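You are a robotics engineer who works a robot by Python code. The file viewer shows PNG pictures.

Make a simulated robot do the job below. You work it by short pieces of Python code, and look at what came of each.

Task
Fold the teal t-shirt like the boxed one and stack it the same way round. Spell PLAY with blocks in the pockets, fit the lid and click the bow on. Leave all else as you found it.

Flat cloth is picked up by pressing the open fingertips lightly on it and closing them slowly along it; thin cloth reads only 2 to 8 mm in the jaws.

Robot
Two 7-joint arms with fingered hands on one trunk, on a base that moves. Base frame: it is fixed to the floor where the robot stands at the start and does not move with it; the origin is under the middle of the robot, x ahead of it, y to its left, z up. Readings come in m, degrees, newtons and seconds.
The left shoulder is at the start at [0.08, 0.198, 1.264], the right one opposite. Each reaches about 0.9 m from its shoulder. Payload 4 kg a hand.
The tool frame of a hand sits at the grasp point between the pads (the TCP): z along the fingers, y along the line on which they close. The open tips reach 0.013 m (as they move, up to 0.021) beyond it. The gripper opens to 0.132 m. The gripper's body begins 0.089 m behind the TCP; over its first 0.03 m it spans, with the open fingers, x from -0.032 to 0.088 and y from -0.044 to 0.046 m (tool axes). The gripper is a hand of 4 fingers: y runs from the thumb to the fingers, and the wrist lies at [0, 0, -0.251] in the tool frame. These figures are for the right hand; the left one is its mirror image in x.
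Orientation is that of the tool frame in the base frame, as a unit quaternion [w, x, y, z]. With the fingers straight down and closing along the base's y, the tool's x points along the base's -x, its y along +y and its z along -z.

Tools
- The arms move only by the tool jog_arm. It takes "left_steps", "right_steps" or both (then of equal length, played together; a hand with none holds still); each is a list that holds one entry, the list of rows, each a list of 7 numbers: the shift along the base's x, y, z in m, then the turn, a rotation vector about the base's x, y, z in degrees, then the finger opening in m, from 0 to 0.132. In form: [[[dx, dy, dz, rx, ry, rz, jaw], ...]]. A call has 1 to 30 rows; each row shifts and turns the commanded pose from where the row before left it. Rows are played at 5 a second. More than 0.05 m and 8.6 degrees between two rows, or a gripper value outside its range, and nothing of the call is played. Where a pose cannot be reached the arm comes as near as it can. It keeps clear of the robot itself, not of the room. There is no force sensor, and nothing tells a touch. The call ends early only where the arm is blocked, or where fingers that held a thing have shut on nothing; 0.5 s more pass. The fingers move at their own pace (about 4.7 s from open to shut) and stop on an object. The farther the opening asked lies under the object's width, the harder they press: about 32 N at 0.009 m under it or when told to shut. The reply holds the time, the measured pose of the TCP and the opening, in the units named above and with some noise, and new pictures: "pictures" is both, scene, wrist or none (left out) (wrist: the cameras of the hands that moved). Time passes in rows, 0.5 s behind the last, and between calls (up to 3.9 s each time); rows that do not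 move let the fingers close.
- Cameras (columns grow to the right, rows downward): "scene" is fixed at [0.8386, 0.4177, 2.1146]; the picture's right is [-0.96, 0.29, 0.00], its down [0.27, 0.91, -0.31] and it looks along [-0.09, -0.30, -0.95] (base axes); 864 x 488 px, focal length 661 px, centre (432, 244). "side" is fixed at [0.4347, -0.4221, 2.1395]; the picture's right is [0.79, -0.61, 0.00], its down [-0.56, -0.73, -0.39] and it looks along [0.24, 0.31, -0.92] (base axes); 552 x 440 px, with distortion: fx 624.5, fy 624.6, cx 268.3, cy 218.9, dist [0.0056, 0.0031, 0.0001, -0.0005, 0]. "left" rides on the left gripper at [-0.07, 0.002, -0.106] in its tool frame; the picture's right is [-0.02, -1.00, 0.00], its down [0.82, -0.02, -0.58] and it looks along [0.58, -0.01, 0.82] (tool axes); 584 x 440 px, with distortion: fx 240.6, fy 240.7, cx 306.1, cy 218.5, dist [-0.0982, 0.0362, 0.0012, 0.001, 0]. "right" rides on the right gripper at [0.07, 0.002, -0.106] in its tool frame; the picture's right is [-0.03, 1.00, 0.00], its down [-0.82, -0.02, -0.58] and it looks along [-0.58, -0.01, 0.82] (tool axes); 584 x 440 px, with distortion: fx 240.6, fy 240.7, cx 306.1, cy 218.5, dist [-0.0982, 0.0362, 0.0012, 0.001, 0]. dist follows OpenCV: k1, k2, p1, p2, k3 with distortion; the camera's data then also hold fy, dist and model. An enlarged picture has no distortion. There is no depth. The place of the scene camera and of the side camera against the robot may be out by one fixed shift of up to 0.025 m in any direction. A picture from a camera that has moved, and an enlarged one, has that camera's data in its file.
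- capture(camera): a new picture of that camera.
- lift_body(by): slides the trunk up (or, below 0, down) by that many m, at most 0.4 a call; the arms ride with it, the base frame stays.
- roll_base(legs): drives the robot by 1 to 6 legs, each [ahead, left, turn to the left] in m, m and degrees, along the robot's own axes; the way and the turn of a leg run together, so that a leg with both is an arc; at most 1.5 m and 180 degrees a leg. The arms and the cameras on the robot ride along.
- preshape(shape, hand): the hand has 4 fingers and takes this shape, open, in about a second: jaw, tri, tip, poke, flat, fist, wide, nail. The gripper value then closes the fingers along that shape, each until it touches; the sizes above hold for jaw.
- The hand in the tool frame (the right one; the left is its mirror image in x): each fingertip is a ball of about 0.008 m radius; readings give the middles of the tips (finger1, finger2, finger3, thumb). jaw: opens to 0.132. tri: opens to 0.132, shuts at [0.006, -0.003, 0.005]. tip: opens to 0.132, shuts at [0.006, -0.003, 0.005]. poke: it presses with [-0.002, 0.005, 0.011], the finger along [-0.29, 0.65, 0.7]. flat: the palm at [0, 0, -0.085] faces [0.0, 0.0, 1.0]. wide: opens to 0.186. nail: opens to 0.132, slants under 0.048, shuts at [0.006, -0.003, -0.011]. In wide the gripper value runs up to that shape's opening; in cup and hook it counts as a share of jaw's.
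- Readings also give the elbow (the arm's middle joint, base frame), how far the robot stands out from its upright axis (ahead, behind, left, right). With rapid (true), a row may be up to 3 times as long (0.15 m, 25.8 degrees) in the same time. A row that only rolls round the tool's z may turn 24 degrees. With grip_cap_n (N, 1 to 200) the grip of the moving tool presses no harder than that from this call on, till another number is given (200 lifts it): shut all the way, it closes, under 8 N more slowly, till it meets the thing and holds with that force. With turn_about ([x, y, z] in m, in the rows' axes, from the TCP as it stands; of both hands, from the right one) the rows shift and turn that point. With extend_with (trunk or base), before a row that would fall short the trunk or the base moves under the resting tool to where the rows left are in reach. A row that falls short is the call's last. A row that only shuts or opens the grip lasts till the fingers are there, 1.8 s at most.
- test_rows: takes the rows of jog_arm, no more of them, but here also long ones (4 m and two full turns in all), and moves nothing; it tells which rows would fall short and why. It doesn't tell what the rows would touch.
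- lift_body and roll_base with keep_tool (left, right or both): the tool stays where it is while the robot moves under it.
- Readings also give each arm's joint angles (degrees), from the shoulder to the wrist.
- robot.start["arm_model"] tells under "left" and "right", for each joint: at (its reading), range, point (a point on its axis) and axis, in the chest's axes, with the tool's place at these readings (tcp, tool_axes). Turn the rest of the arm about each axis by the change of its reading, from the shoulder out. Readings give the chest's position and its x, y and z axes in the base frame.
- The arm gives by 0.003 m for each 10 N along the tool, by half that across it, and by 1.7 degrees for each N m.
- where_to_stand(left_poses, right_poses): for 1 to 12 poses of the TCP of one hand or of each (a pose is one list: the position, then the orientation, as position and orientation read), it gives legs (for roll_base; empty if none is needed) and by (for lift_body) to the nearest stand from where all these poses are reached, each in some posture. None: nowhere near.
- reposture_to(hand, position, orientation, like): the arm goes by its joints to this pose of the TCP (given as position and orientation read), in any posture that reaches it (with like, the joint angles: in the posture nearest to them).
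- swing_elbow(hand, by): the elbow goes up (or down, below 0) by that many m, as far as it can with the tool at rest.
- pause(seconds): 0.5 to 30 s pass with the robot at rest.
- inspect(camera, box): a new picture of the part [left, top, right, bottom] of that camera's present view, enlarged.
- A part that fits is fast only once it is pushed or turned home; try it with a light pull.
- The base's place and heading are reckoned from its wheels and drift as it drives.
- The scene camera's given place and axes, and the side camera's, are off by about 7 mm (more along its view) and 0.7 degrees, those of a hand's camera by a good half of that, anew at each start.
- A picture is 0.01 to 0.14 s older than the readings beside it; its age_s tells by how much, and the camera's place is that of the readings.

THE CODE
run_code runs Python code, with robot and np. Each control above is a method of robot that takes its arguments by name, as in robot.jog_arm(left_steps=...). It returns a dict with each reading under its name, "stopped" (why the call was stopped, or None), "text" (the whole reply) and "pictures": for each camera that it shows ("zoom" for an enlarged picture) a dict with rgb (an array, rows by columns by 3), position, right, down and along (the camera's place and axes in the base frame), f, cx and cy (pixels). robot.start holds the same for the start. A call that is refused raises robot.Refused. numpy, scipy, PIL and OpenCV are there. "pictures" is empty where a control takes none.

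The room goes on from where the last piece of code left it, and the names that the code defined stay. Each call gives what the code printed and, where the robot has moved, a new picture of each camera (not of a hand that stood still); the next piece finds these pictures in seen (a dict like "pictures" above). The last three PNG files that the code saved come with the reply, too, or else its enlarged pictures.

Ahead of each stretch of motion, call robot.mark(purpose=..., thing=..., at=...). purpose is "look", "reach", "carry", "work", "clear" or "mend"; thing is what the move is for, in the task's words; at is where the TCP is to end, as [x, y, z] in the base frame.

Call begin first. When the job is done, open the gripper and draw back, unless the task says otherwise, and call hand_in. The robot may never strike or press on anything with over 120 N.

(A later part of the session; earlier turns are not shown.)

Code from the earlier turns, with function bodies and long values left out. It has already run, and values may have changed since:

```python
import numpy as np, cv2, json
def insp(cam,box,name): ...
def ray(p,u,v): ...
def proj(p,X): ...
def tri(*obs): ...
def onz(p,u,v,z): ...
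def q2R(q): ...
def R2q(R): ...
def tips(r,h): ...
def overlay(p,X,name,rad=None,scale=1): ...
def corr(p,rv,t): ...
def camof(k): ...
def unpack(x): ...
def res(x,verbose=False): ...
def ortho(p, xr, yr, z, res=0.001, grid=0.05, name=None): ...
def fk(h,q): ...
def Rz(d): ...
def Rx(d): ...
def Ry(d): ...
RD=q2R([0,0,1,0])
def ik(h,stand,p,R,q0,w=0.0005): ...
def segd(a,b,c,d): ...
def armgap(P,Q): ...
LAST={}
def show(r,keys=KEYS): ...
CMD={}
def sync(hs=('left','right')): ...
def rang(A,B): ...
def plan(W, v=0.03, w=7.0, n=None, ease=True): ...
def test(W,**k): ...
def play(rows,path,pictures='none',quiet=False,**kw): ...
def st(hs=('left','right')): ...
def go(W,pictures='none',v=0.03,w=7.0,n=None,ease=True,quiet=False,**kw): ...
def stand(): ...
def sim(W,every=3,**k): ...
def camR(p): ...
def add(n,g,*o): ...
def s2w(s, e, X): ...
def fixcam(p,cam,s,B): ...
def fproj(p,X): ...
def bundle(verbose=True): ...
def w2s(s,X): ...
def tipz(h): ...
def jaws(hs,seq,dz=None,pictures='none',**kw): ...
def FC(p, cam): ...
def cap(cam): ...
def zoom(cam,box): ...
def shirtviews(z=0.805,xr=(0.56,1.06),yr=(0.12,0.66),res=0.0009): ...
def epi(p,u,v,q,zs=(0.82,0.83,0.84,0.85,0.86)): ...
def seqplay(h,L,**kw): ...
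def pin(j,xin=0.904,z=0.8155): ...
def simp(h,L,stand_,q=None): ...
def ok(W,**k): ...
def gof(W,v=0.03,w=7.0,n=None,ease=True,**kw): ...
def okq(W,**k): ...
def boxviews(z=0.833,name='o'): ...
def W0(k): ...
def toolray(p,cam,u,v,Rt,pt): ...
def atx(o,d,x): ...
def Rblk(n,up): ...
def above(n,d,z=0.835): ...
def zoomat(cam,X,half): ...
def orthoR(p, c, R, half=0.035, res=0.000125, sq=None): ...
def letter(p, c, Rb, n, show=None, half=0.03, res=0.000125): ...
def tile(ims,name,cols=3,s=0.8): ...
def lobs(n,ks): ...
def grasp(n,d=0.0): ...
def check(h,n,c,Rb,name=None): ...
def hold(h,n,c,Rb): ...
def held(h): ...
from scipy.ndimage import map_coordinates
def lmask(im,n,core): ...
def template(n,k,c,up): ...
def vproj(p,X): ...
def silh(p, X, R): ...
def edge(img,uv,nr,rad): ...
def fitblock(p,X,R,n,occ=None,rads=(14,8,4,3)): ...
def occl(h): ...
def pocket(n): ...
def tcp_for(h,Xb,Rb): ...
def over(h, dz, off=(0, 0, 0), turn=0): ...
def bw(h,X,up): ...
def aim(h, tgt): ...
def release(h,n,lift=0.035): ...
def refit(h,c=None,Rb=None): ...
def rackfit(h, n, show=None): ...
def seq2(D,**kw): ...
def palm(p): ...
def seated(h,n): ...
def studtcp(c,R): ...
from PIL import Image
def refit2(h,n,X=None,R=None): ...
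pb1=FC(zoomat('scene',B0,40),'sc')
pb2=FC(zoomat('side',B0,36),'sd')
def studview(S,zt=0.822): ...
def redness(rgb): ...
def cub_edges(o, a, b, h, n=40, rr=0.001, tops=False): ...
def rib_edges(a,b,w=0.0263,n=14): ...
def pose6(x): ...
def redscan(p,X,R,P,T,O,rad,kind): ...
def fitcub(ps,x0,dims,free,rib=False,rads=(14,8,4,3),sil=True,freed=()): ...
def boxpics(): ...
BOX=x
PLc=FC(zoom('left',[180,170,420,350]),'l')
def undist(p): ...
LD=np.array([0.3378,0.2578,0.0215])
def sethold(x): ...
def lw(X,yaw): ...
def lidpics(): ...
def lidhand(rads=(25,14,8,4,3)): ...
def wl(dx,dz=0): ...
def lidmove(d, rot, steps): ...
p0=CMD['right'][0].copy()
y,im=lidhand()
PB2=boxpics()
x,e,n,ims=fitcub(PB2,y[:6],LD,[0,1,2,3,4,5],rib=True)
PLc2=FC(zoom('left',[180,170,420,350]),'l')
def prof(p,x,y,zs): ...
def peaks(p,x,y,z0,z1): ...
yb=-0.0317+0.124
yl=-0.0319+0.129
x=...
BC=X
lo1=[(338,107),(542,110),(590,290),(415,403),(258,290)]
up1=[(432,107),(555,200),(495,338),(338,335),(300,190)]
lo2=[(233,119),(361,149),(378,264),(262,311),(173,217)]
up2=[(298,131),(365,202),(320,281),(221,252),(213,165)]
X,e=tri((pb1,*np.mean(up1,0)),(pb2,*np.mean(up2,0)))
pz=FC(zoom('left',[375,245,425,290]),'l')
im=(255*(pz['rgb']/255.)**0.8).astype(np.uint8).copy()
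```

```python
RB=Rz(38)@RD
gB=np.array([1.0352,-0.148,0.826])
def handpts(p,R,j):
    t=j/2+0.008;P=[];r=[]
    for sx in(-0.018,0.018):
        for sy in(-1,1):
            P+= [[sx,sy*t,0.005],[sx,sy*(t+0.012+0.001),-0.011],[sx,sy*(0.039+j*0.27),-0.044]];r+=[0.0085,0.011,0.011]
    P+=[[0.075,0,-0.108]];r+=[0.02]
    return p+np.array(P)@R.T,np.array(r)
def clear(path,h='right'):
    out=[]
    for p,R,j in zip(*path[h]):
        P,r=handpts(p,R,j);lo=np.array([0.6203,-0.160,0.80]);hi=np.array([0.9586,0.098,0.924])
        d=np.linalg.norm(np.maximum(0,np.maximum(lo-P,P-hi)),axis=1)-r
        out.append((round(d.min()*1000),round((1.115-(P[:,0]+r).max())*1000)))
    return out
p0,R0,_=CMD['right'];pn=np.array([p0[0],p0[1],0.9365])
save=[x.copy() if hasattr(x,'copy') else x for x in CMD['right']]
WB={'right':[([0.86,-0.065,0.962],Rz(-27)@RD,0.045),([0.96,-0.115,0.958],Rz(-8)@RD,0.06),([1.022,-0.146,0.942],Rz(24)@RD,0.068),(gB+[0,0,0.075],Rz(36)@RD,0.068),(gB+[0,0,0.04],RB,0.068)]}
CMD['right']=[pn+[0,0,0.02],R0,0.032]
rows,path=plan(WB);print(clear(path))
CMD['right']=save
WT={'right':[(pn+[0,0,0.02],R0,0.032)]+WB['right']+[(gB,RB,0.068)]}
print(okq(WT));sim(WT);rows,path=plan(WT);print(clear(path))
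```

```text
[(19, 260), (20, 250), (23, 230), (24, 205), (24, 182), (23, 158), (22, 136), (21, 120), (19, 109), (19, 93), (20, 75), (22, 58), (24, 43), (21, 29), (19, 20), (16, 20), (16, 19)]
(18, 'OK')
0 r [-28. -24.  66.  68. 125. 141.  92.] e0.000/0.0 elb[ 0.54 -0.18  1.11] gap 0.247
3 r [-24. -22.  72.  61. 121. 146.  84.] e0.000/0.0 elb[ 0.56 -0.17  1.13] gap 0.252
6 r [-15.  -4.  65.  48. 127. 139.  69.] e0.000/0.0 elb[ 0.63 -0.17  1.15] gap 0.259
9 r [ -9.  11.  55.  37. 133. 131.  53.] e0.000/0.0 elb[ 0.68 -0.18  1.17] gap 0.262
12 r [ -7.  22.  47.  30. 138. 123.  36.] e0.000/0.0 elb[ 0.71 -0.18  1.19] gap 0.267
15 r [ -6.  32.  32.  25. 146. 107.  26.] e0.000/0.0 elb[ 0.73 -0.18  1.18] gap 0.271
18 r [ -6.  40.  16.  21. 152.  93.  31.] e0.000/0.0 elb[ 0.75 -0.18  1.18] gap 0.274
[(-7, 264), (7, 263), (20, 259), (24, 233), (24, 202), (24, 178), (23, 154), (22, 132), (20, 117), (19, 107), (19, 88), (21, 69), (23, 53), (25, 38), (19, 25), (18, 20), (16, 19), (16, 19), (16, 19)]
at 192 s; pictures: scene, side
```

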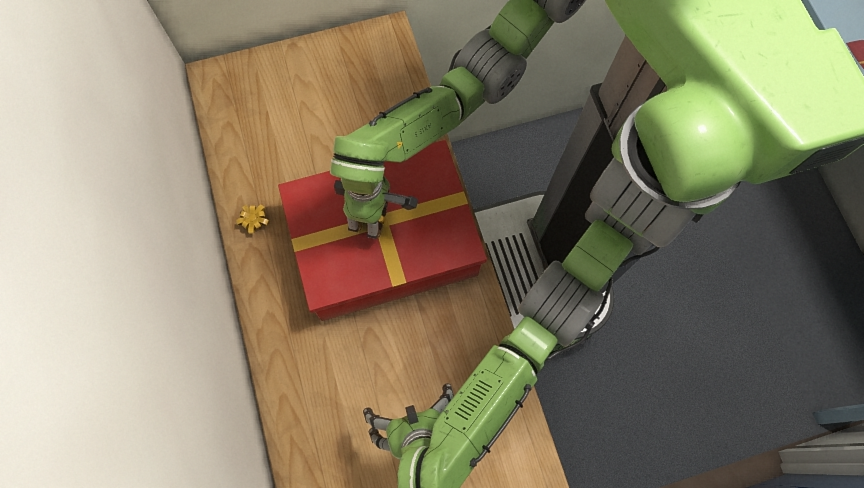

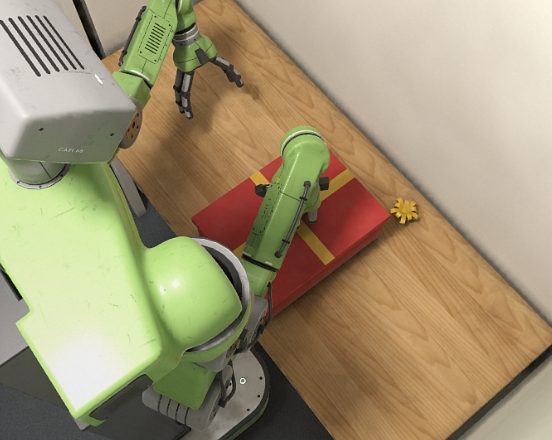

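```python
p0,R0,_=CMD['right'];pn=np.array([p0[0],p0[1],0.9368])
robot.mark(purpose='clear',thing='lid',at=(pn+[0,0,0.02]).round(3).tolist())
r=seqplay('right',[(pn,None,0.0),(None,None,0.026),(pn+[0,0,0.009],None,0.030),(pn+[0,0,0.02],None,0.035)])
y,e,n,ims=fitcub(lidpics(),[0.7883,-0.0316,0.9234,0,0,0.35],LD,[0,1,2,3,4,5],rib=True,rads=(14,8,4,3));print('hand',y[:6],e,n);LIDH=y
x,e,n,ims=fitcub(boxpics(),y[:6],LD,[0,1,2,3,4,5],rib=True);print('fixed',x[:6],e,n);LIDF=x
PLc3=FC(zoom('left',[180,170,420,350]),'l');print(peaks(PLc3,0.85,yl,0.895,0.93),peaks(PLc3,0.85,yb,0.79,0.805))
```

```text
t 193.9 right [ 0.8046 -0.0397  0.9569] err mm [-0.5 -0.9  0.1] deg 0.3 w 0.0378 q [-28.1, -26.4, 72.3, 66.5, 120.3, 147.1, 87.8] elb [0.542, -0.18, 1.126]
hand [ 0.7882 -0.032   0.9243  0.0074  0.1248  0.4363] 0.08814514437719975 152
fixed [ 0.7895 -0.0312  0.9256  0.1732  0.098   0.4391] 0.17856485266953986 266
[(np.float64(0.897), 5, -1), (np.float64(0.8977), 6, -1), (np.float64(0.8988), 7, -1), (np.float64(0.9005), 5, -1), (np.float64(0.9016), 44, 1), (np.float64(0.9187), 9, 1), (np.float64(0.9194), 25, -1), (np.float64(0.9202), 14, 1), (np.float64(0.9229), 54, 1)] [(np.float64(0.7949), 10, -1), (np.float64(0.7969), 18, -1), (np.float64(0.7998), 31, -1), (np.float64(0.8012), 7, 1)]
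at 194 s; pictures: scene, right, side, 573_zoom.png, 574_zoom.png, 575_zoom.png
```

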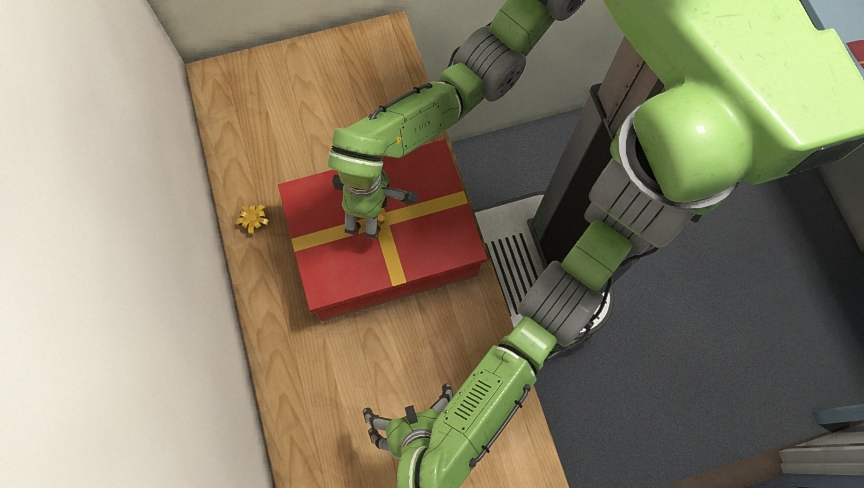

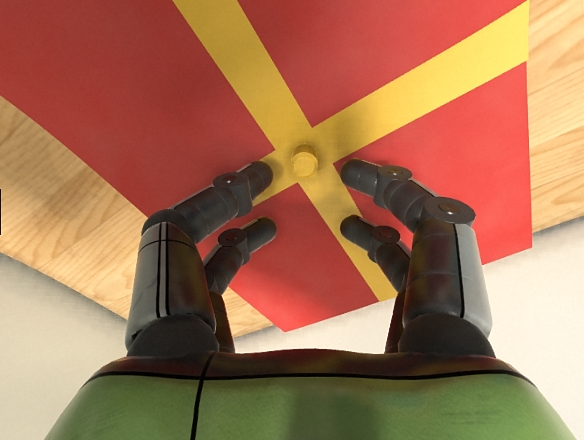

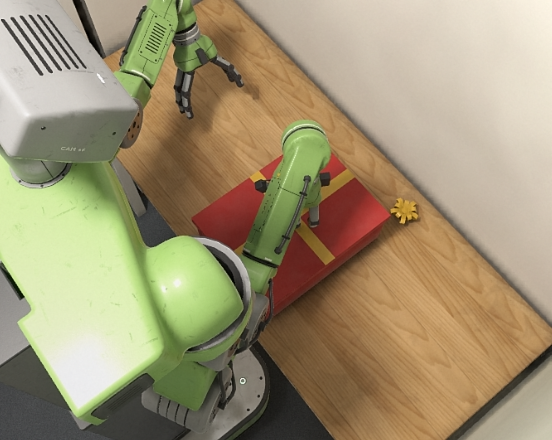

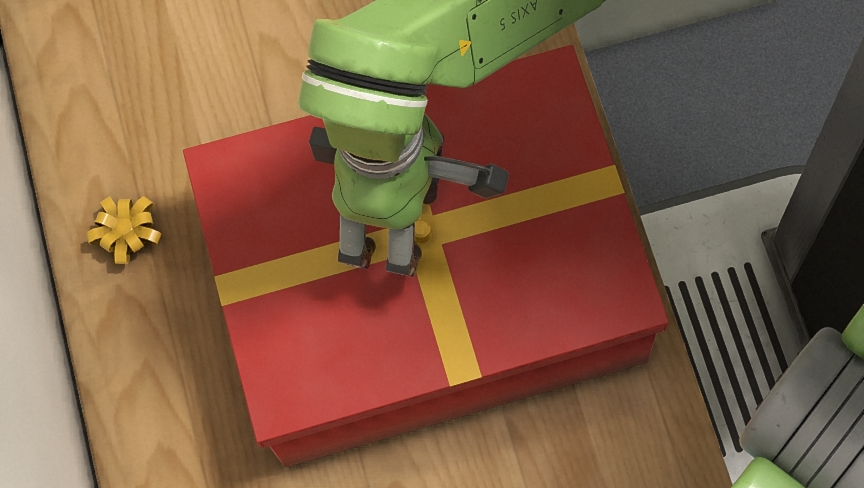

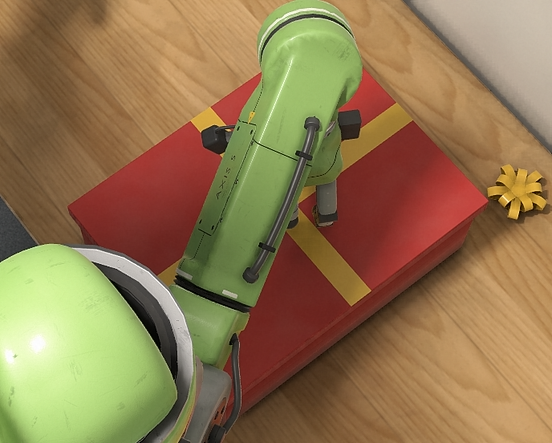

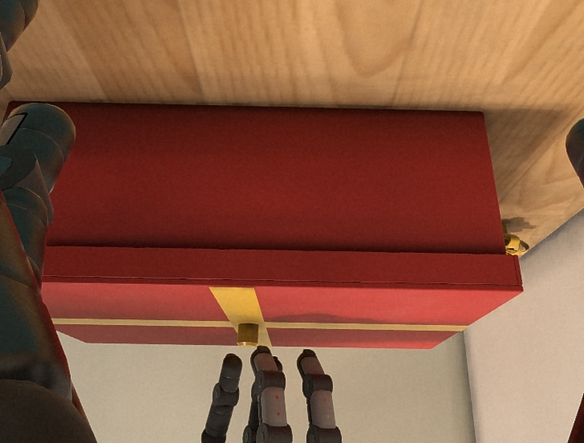

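```python
robot.mark(purpose='reach',thing='bow',at=gB.round(3).tolist())
r=gof(WB)
pbh=FC(zoomat('right',BC,85),'r');Image.fromarray(pbh['rgb']).save('a1.png')
im=orthoR if False else ortho(pbh,(0.99,1.08),(-0.193,-0.103),0.8245,res=0.00012,grid=0.01,name='a2')
print(LAST['right_fingertips'])
```

```text
t 197.5 right [ 1.0354 -0.1487  0.8652] err mm [ 0.2 -0.7 -0.8] deg 0.4 w 0.0668 q [-6.5, 33.1, 28.3, 23.9, 147.7, 103.0, 26.8] elb [0.734, -0.184, 1.18]
[[0.0182, 0.0413, 0.0049], [-0.0175, 0.0404, 0.0042], [-0.0182, -0.0411, 0.0053], [0.0181, -0.0416, 0.0046]]
at 197 s; pictures: scene, right, side, a1.png, a2.png
```

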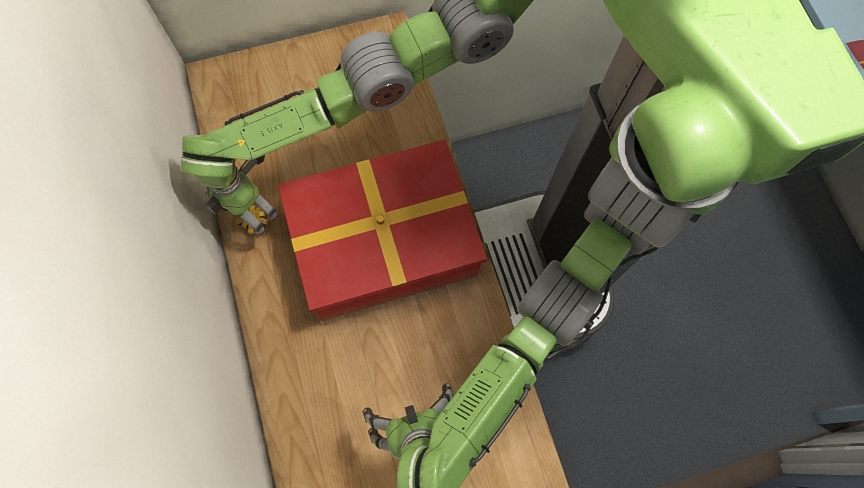

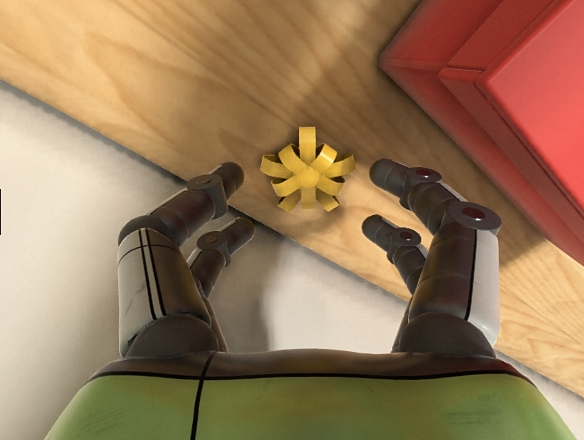

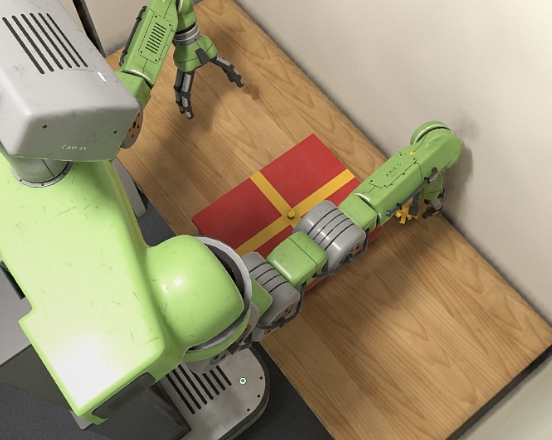

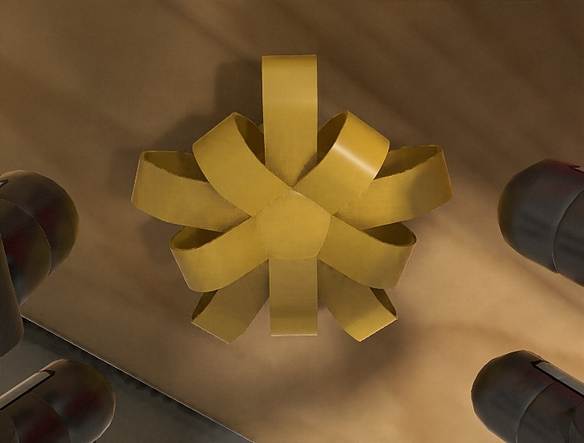

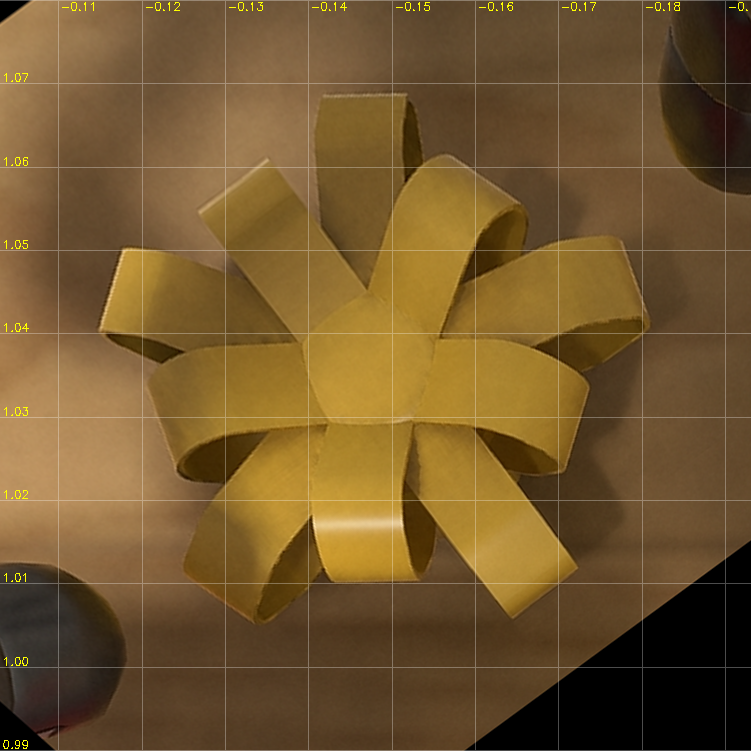

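```python
g=np.array([1.0355,-0.1460,0.8272])
r=seqplay('right',[(g+[0,0,0.027],None,0.068),(g+[0,0,0.014],None,0.068),(g+[0,0,0.005],None,0.068),(g,None,0.067),(None,None,0.0)],grip_cap_n=8)
print(LAST['right_fingertips'])
pbh2=FC(zoomat('right',BC,110),'r');Image.fromarray(pbh2['rgb']).save('a1.png')
pz=FC(zoom('left',[370,235,430,280]),'l');Image.fromarray(pz['rgb']).save('a2.png')
```

```text
t 200.0 right [ 1.0362 -0.1464  0.8269] err mm [ 0.7 -0.4 -0.3] deg 0.4 w 0.0522 q [-6.7, 39.4, 17.2, 21.7, 151.8, 93.7, 31.2] elb [0.744, -0.182, 1.177]
[[0.0181, 0.033, 0.0047], [-0.0173, 0.033, 0.0056], [-0.018, -0.0333, 0.0046], [0.0187, -0.0339, 0.0047]]
at 200 s; pictures: scene, right, side, a1.png, a2.png
```

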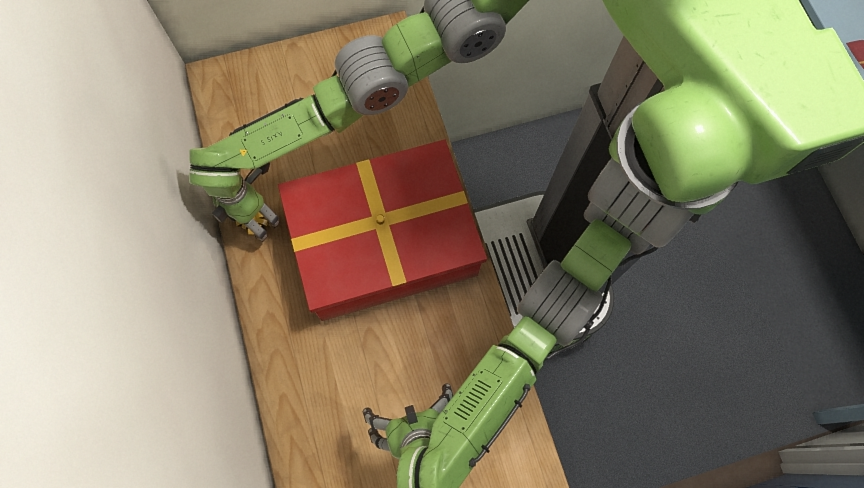

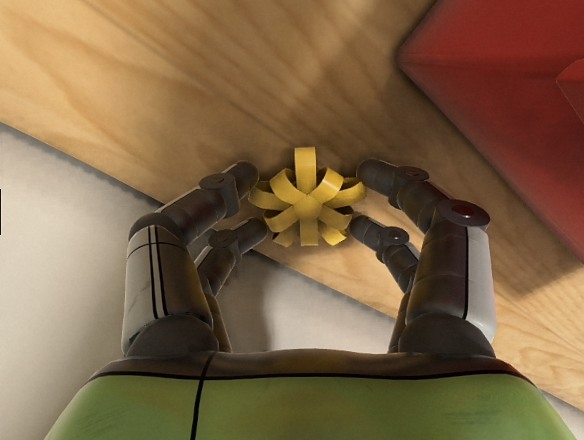

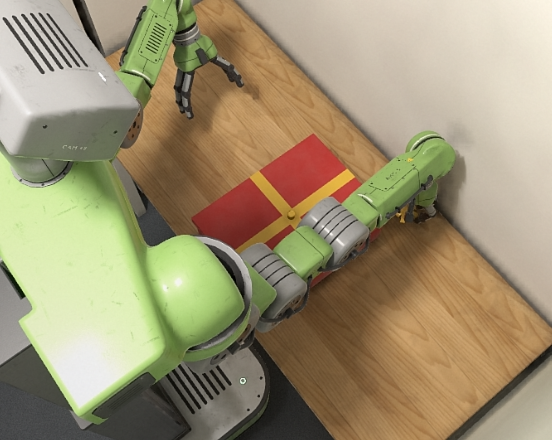

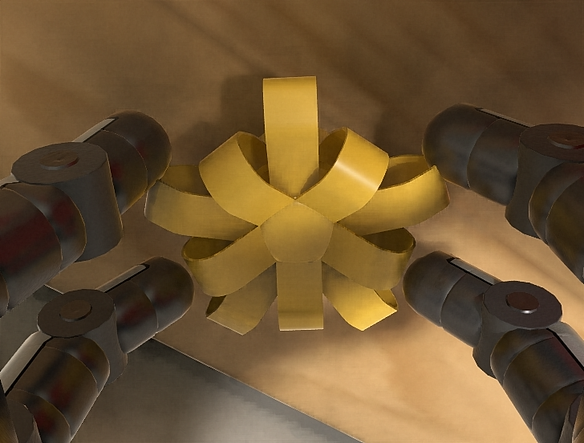

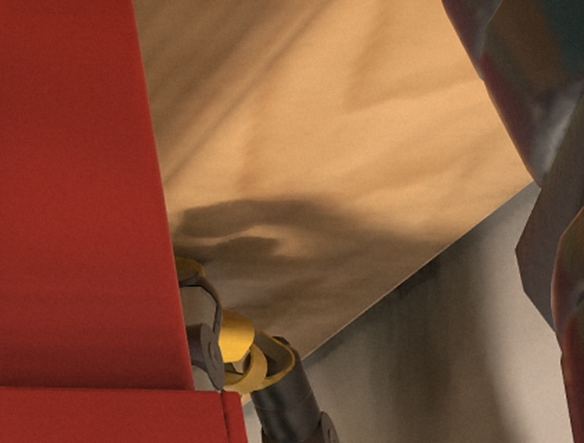

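```python
im=ortho(pbh2,(0.99,1.08),(-0.193,-0.103),0.8245,res=0.00012,grid=0.01,name='a3')
SB=np.array([0.7883,-0.0319,0.9243]);RP=Rz(-30)@RD
g=CMD['right'][0].copy()
WC={'right':[(g+[0,0,0.03],RB,0),(g+[-0.001,0,0.10],Rz(30)@RD,0),([1.005,-0.138,0.972],Rz(8)@RD,0),([0.92,-0.098,0.982],Rz(-18)@RD,0),([0.82,-0.047,0.982],Rz(-29)@RD,0),([SB[0]+0.0003,SB[1],0.9735],RP,0)]}
rows,path=plan(WC);path['right']=(path['right'][0],path['right'][1],[0.052]*len(path['right'][0]));print(clear(path));print(okq(WC));sim(WC)
print(path['right'][0].round(3).tolist())
```

```text
[(18, 22), (19, 22), (19, 22), (23, 24), (26, 26), (34, 32), (37, 43), (40, 59), (41, 77), (40, 100), (42, 116), (44, 135), (44, 154), (44, 175), (44, 198), (44, 222), (44, 245), (39, 264), (36, 273)]
(18, 'OK')
0 r [ -6.  39.  18.  22. 152.  94.  31.] e0.000/0.0 elb[ 0.75 -0.18  1.18] gap 0.272
3 r [ -6.  30.  33.  26. 145. 108.  28.] e0.000/0.0 elb[ 0.73 -0.18  1.18] gap 0.270
6 r [ -7.  24.  46.  29. 138. 123.  35.] e0.000/0.0 elb[ 0.72 -0.18  1.19] gap 0.267
9 r [ -9.  12.  57.  36. 130. 134.  49.] e0.000/0.0 elb[ 0.69 -0.18  1.18] gap 0.262
12 r [-15.  -5.  67.  49. 122. 145.  66.] e0.000/0.0 elb[ 0.63 -0.17  1.16] gap 0.258
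15 r [-23. -20.  74.  61. 117. 152.  76.] e0.000/0.0 elb[ 0.57 -0.17  1.14] gap 0.251
18 r [-30. -29.  73.  70. 115. 154.  85.] e0.000/0.0 elb[ 0.54 -0.18  1.13] gap 0.237
[[1.036, -0.146, 0.827], [1.036, -0.146, 0.838], [1.035, -0.146, 0.86], [1.035, -0.146, 0.891], [1.035, -0.146, 0.919], [1.033, -0.146, 0.938], [1.026, -0.144, 0.954], [1.015, -0.141, 0.966], [1.003, -0.137, 0.973], [0.986, -0.13, 0.977], [0.964, -0.12, 0.98], [0.94, -0.108, 0.981], [0.917, -0.096, 0.982], [0.893, -0.084, 0.982], [0.868, -0.071, 0.982], [0.842, -0.058, 0.982], [0.818, -0.046, 0.982], [0.798, -0.036, 0.977], [0.789, -0.032, 0.974]]
at 200 s; pictures: scene, side, a3.png
```

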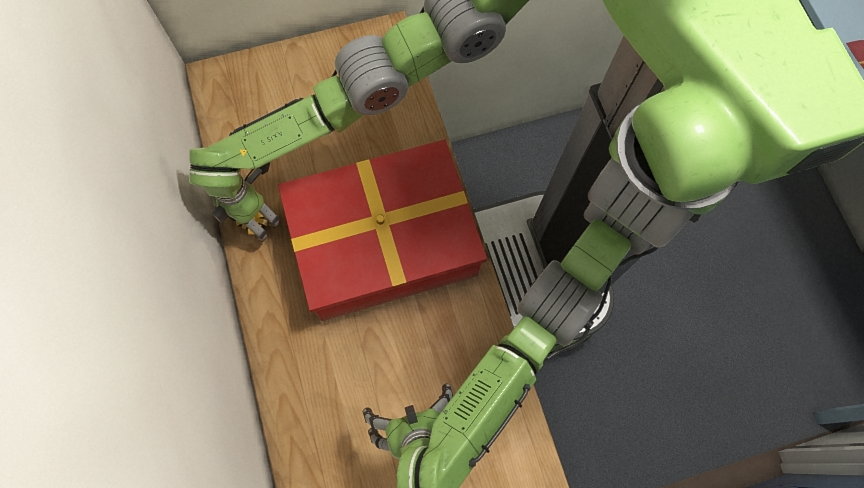

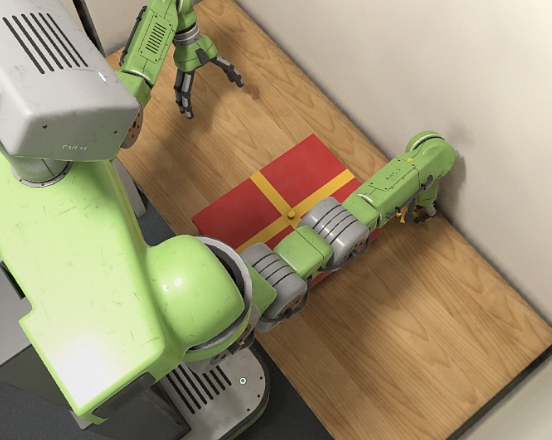

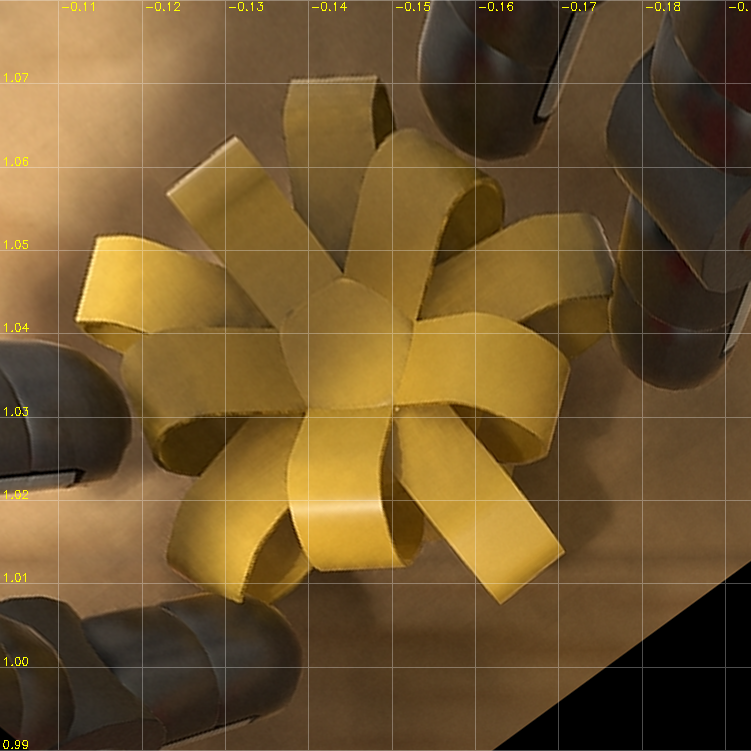

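```python
robot.mark(purpose='carry',thing='bow',at=[0.789,-0.032,0.951])
r=gof(WC,v=0.028,w=6.5,grip_cap_n=14)
print(LAST['right_fingertips'])
y,e,n,ims=fitcub(lidpics(),LIDH[:6],LD,[0,1,2,3,4,5],rib=True,rads=(14,8,4,3));print('lid by hand',y[:6],e,n,LIDH[:6])
Xb=np.array(LAST['right_position'])+[0,0,-0.002]
ph=FC(zoomat('right',Xb,110),'r')
im=ortho(ph,(SB[0]-0.045,SB[0]+0.045),(SB[1]-0.045,SB[1]+0.045),Xb[2]-0.0004,res=0.00012,grid=0.01,name='a1')
pz=FC(zoomat('left',SB+[0,0,0.03],45),'l');Image.fromarray(pz['rgb']).save('a2.png')
ps_=FC(zoomat('scene',SB+[0,0,0.03],60),'sc');Image.fromarray(ps_['rgb']).save('a3.png')
```

```text
t 204.3 right [ 0.788  -0.0327  0.9736] err mm [-0.6 -0.8  0.1] deg 0.3 w 0.0514 q [-30.2, -27.5, 71.5, 71.9, 112.9, 156.2, 83.6] elb [0.536, -0.181, 1.125]
[[0.0181, 0.033, 0.0047], [-0.0169, 0.032, 0.0049], [-0.018, -0.0333, 0.0046], [0.0187, -0.0323, 0.0048]]
lid by hand [ 0.7881 -0.032   0.9243  0.0651  0.1291  0.4273] 0.09759095363442948 143 [ 0.7882 -0.032   0.9243  0.0074  0.1248  0.4363]
at 204 s; pictures: scene, right, side, a1.png, a2.png, a3.png
```

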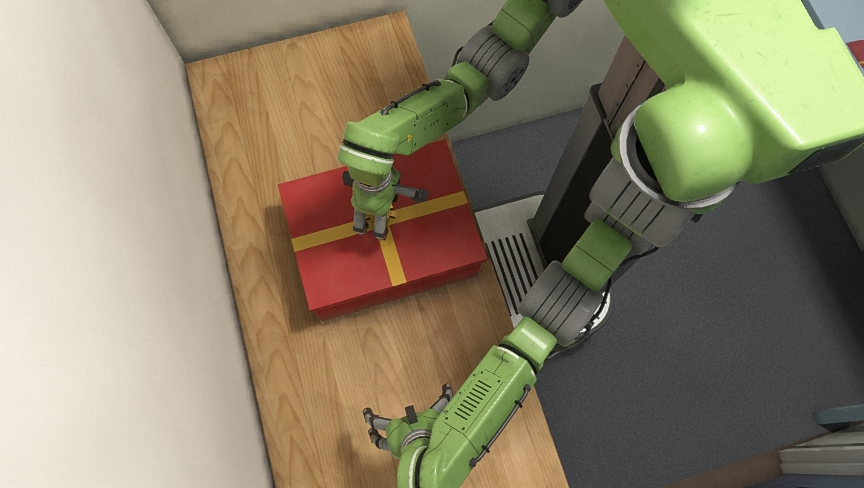

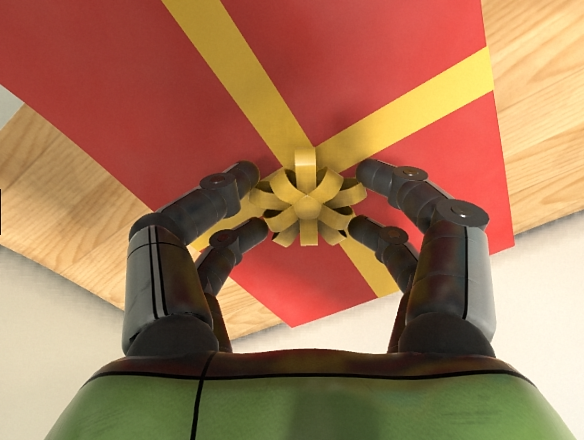

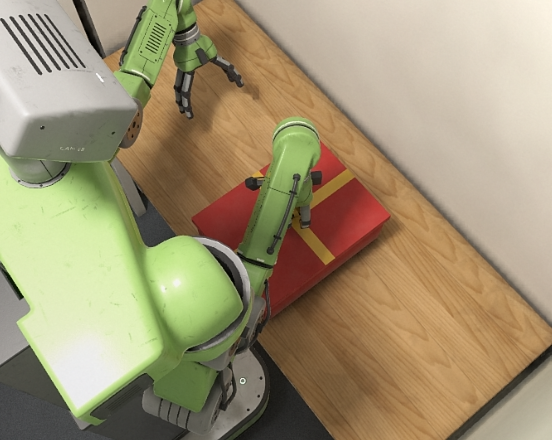

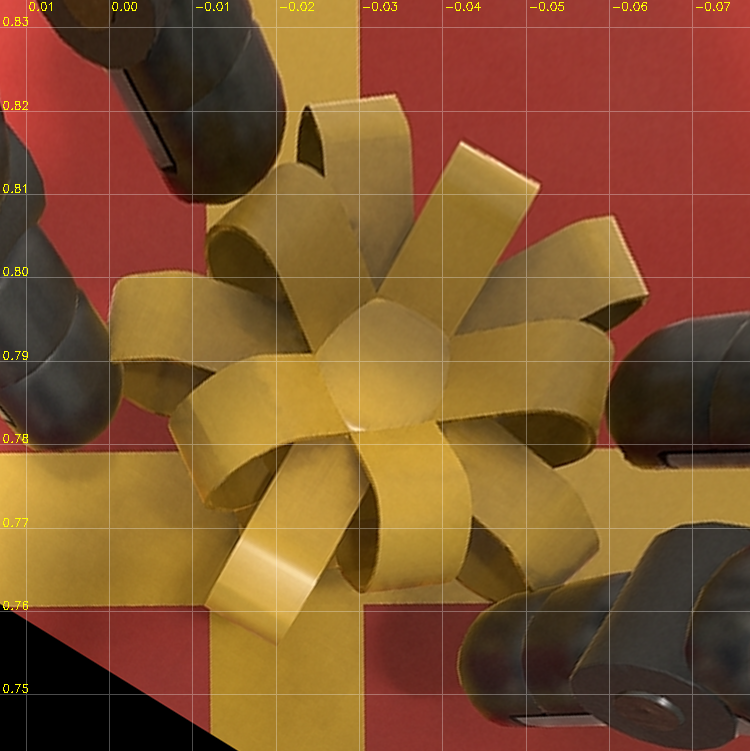

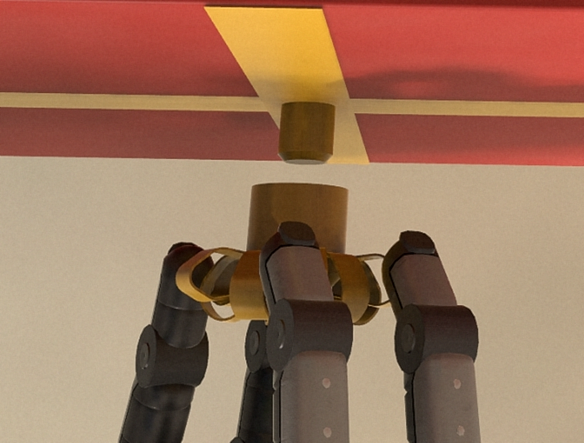

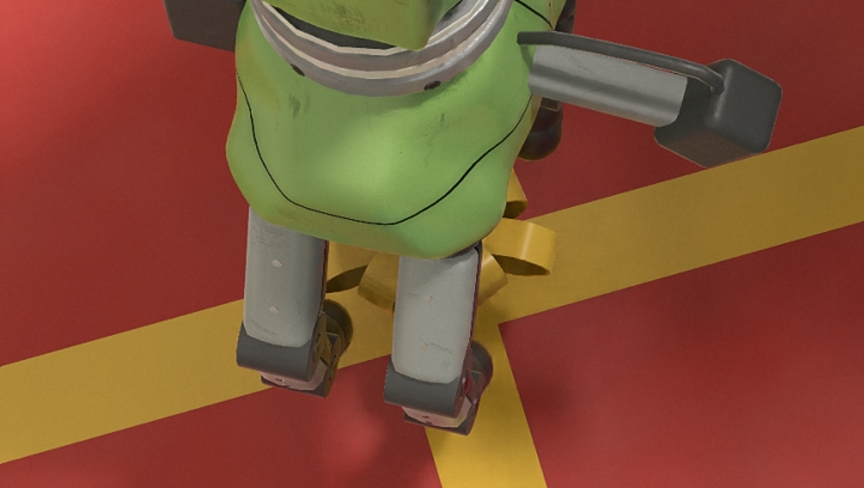

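```python
def hedge(p,v0,v1,u0,u1):
    a=p['rgb'][v0:v1,u0:u1].astype(float).mean(0);g=np.linalg.norm(a[2:]-a[:-2],axis=1);k=g.argmax();w=g[max(0,k-1):k+2];return u0+1+(np.arange(max(0,k-1),k+2)[:len(w)]*w).sum()/w.sum()
def axis_x(p,v0,v1,ul,ur,y):
    a=hedge(p,v0,v1,ul-6,ul+7);b=hedge(p,v0,v1,ur-6,ur+7);v=(v0+v1-1)/2
    out=[]
    for u in(a,b):
        o,d=ray(p,u,v);out.append(o+d*(y-o[1])/d[1])
    return (out[0]+out[1])/2,np.linalg.norm(out[0]-out[1])
for nm,a in(('stud',(115,125,281,335)),('stud',(140,150,279,333)),('hub',(192,200,251,349)),('hub',(215,223,250,348)),('hub',(235,243,248,347))): print(nm,axis_x(pz,*a,-0.032))
ph=FC(zoomat('right',Xb,75),'r');Image.fromarray((255*(ph['rgb']/255.)**0.7).astype(np.uint8)).resize((1168,886),Image.BICUBIC).save('a1.png')
Image.fromarray((255*(pbh['rgb']/255.)**0.7).astype(np.uint8)).resize((1168,886),Image.BICUBIC).save('a2.png')
```

```text
stud (array([ 0.7894, -0.032 ,  0.9279]), np.float64(0.015889578304356437))
stud (array([ 0.7894, -0.032 ,  0.9348]), np.float64(0.015897940219631066))
hub (array([ 0.7884, -0.032 ,  0.9486]), np.float64(0.0276418543609978))
hub (array([ 0.7884, -0.032 ,  0.9547]), np.float64(0.027691746272948063))
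hub (array([ 0.7883, -0.032 ,  0.9599]), np.float64(0.02777393936006453))
at 204 s; pictures: a1.png, a2.png
```

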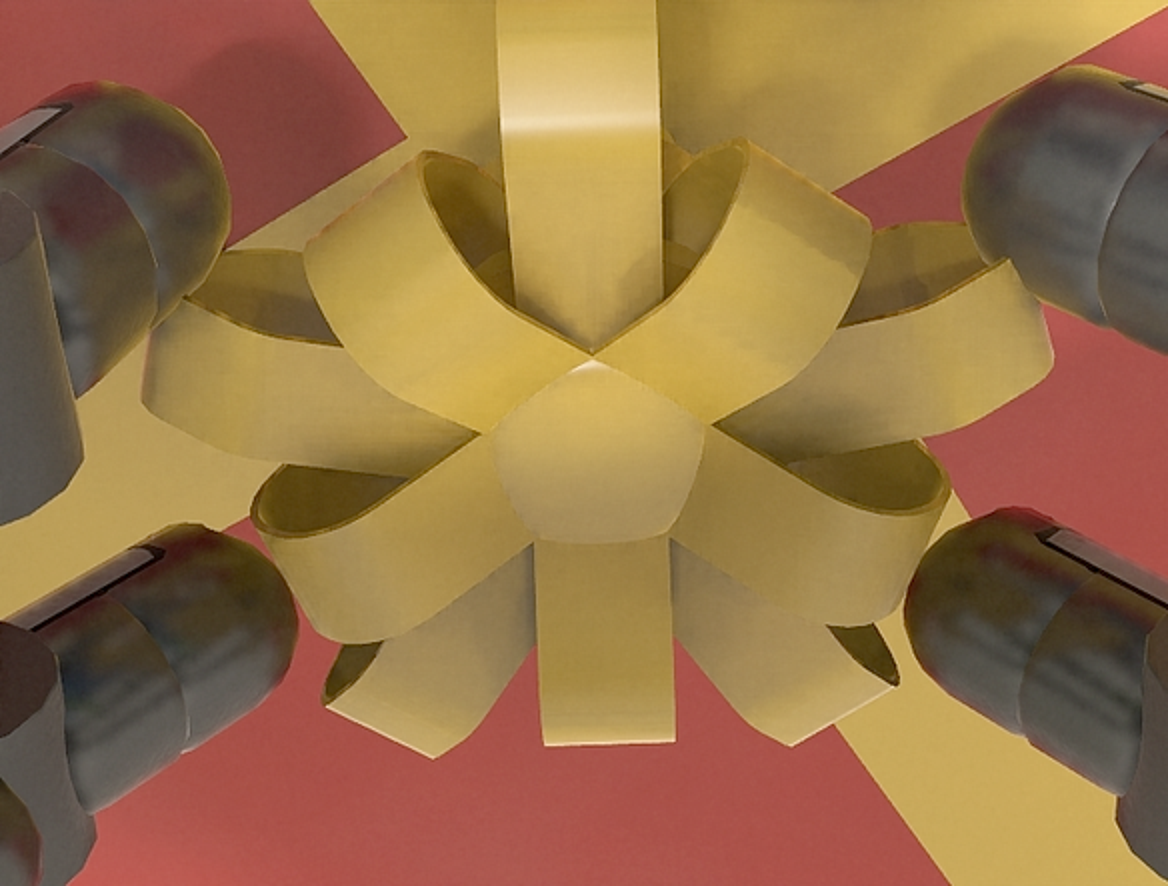

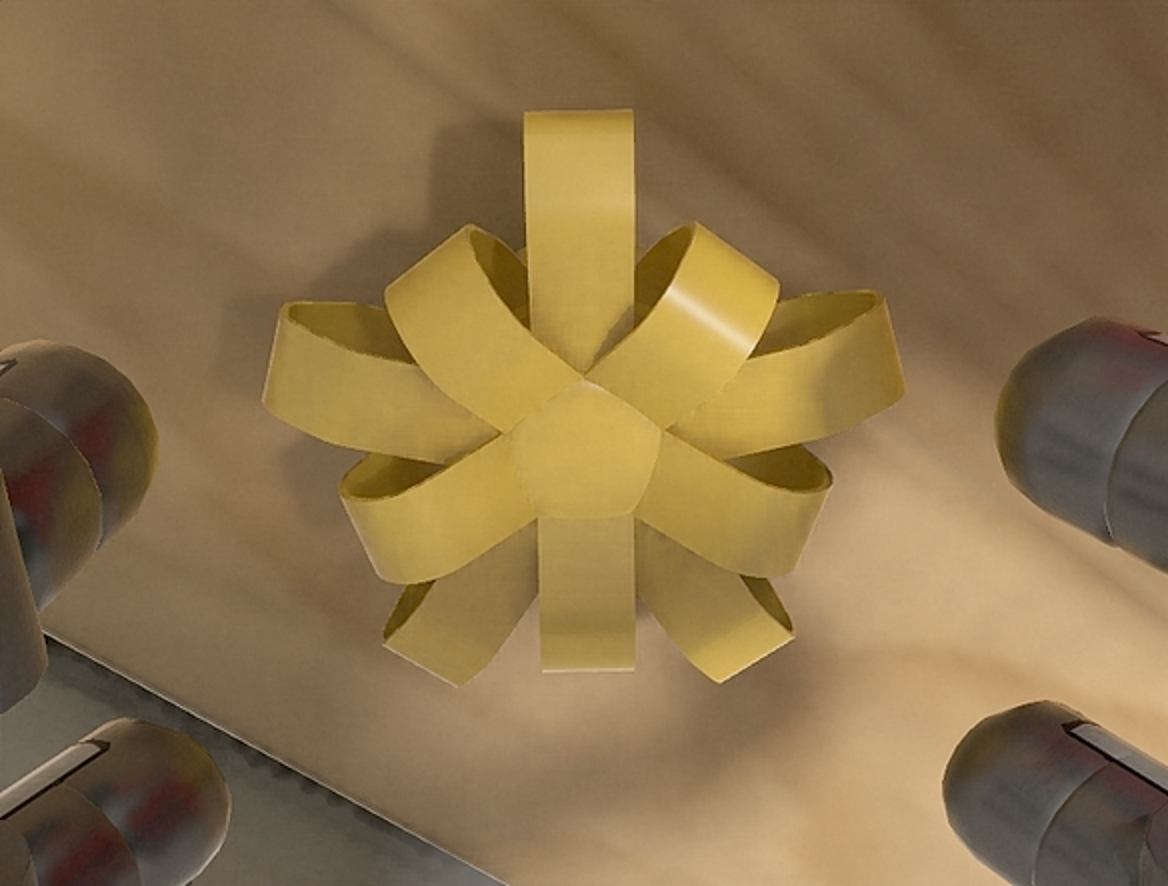

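```python
p0=CMD['right'][0].copy();d=np.array([0.0009,0.0001,0]);PB0=p0+d
robot.mark(purpose='work',thing='bow',at=(PB0+[0,0,-0.023]).round(3).tolist())
r=seqplay('right',[(PB0+[0,0,-z],None,0) for z in(0.003,0.007,0.011,0.015)])
def sideview(name='a1'):
    p=FC(zoomat('left',SB+[0,0,0.02],32),'l');Image.fromarray((255*(p['rgb']/255.)**0.75).astype(np.uint8)).resize((1168,886),Image.BICUBIC).save(name+'.png');return p
pz=sideview();print(LAST['right_fingertips'])
print(peaks(pz,0.7894,-0.032+0.0138,0.92,0.95))
```

```text
t 205.6 right [ 0.789  -0.0325  0.9587] err mm [-0.5 -0.7  0.2] deg 0.3 w 0.0514 q [-30.1, -25.6, 66.6, 73.9, 115.3, 153.5, 85.8] elb [0.536, -0.181, 1.115]
[[0.0181, 0.033, 0.0047], [-0.0169, 0.032, 0.0049], [-0.018, -0.0333, 0.0046], [0.0187, -0.0323, 0.0048]]
[(np.float64(0.9232), 18, -1), (np.float64(0.9239), 36, 1), (np.float64(0.9251), 12, -1), (np.float64(0.9272), 6, 1), (np.float64(0.9279), 44, -1), (np.float64(0.9309), 5, -1), (np.float64(0.9317), 11, 1), (np.float64(0.9325), 7, -1), (np.float64(0.9332), 5, -1), (np.float64(0.9409), 29, 1), (np.float64(0.9435), 5, -1), (np.float64(0.9464), 8, -1), (np.float64(0.947), 15, 1), (np.float64(0.9479), 6, 1), (np.float64(0.9485), 22, -1)]
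at 206 s; pictures: scene, right, side, a1.png
```

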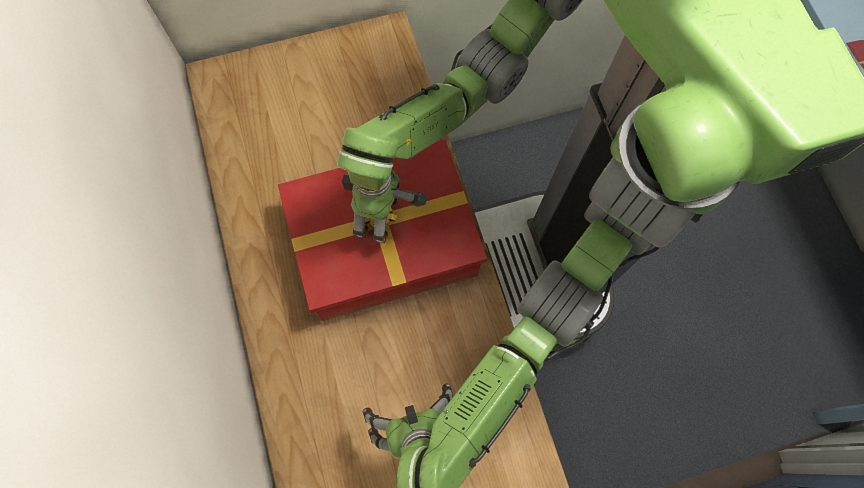

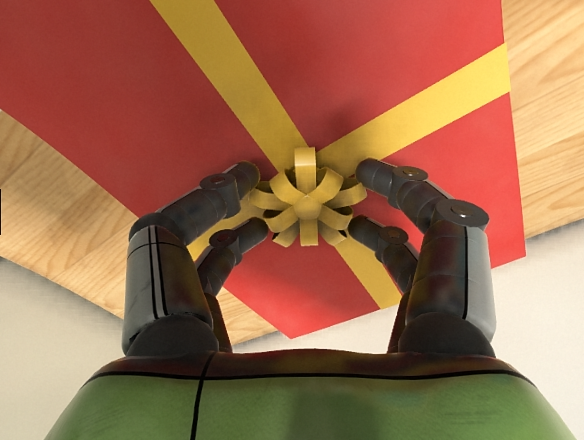

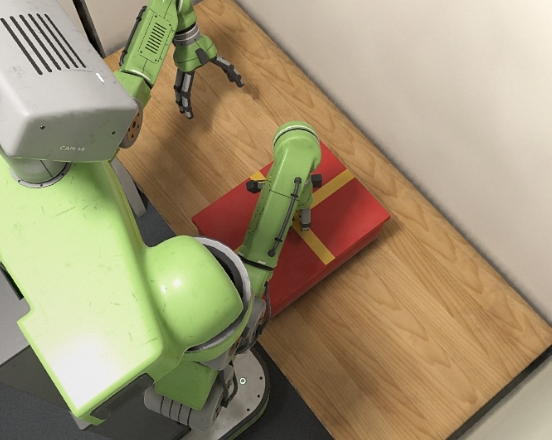

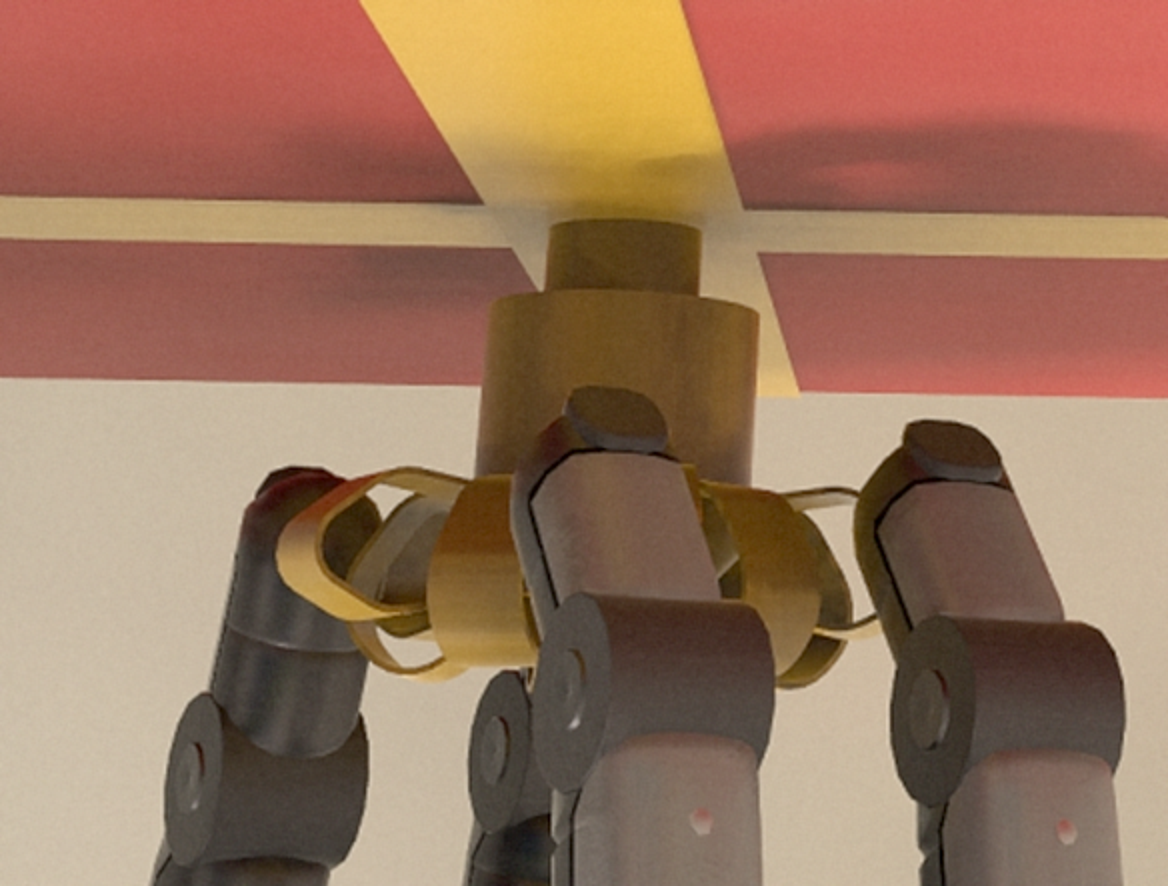

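```python
r=seqplay('right',[(PB0+[0,0,-z],None,0) for z in(0.019,0.022,0.025,0.027,0.029)])
print(r['text'][:600]);pz=sideview();print(LAST['right_fingertips'])
```

```text
t 207.1 right [ 0.7892 -0.0323  0.9492] err mm [-0.3 -0.5  4.7] deg 0.3 w 0.0514 q [-30.1, -24.3, 63.2, 75.4, 117.2, 151.3, 87.7] elb [0.535, -0.181, 1.108]
t: 207.1
left_position: [0.8299, 0.3195, 0.9295]
left_orientation: [0.156, 0.691, -0.689, 0.155]
left_width: 0.1249
left_shape: tri
left_fingertips: [[-0.0188, 0.0696, 0.0062], [0.0179, 0.0691, 0.0047], [0.0176, -0.0703, 0.0055], [-0.0179, -0.0712, 0.0052]]
left_joint angles: [34.7, -14.6, 75.2, 36.3, 145.2, 143.7, -86.2]
left_elbow: [0.578, 0.251, 1.156]
right_position: [0.7892, -0.0323, 0.9492]
right_orientation: [0.0, 0.26, 0.965, 0.002]
right_width: 0.0514
right_shape: tri
right_fingertips: [[0.018, 0.0335, 0.0038], [-0.0177, 0.032, 0.0028], [-0.018, -0.0333, 0.0046], [0.0187, -0.0323, 0.0
[[0.018, 0.0335, 0.0038], [-0.0177, 0.032, 0.0028], [-0.018, -0.0333, 0.0046], [0.0187, -0.0323, 0.0048]]
at 207 s; pictures: scene, right, side, a1.png
```

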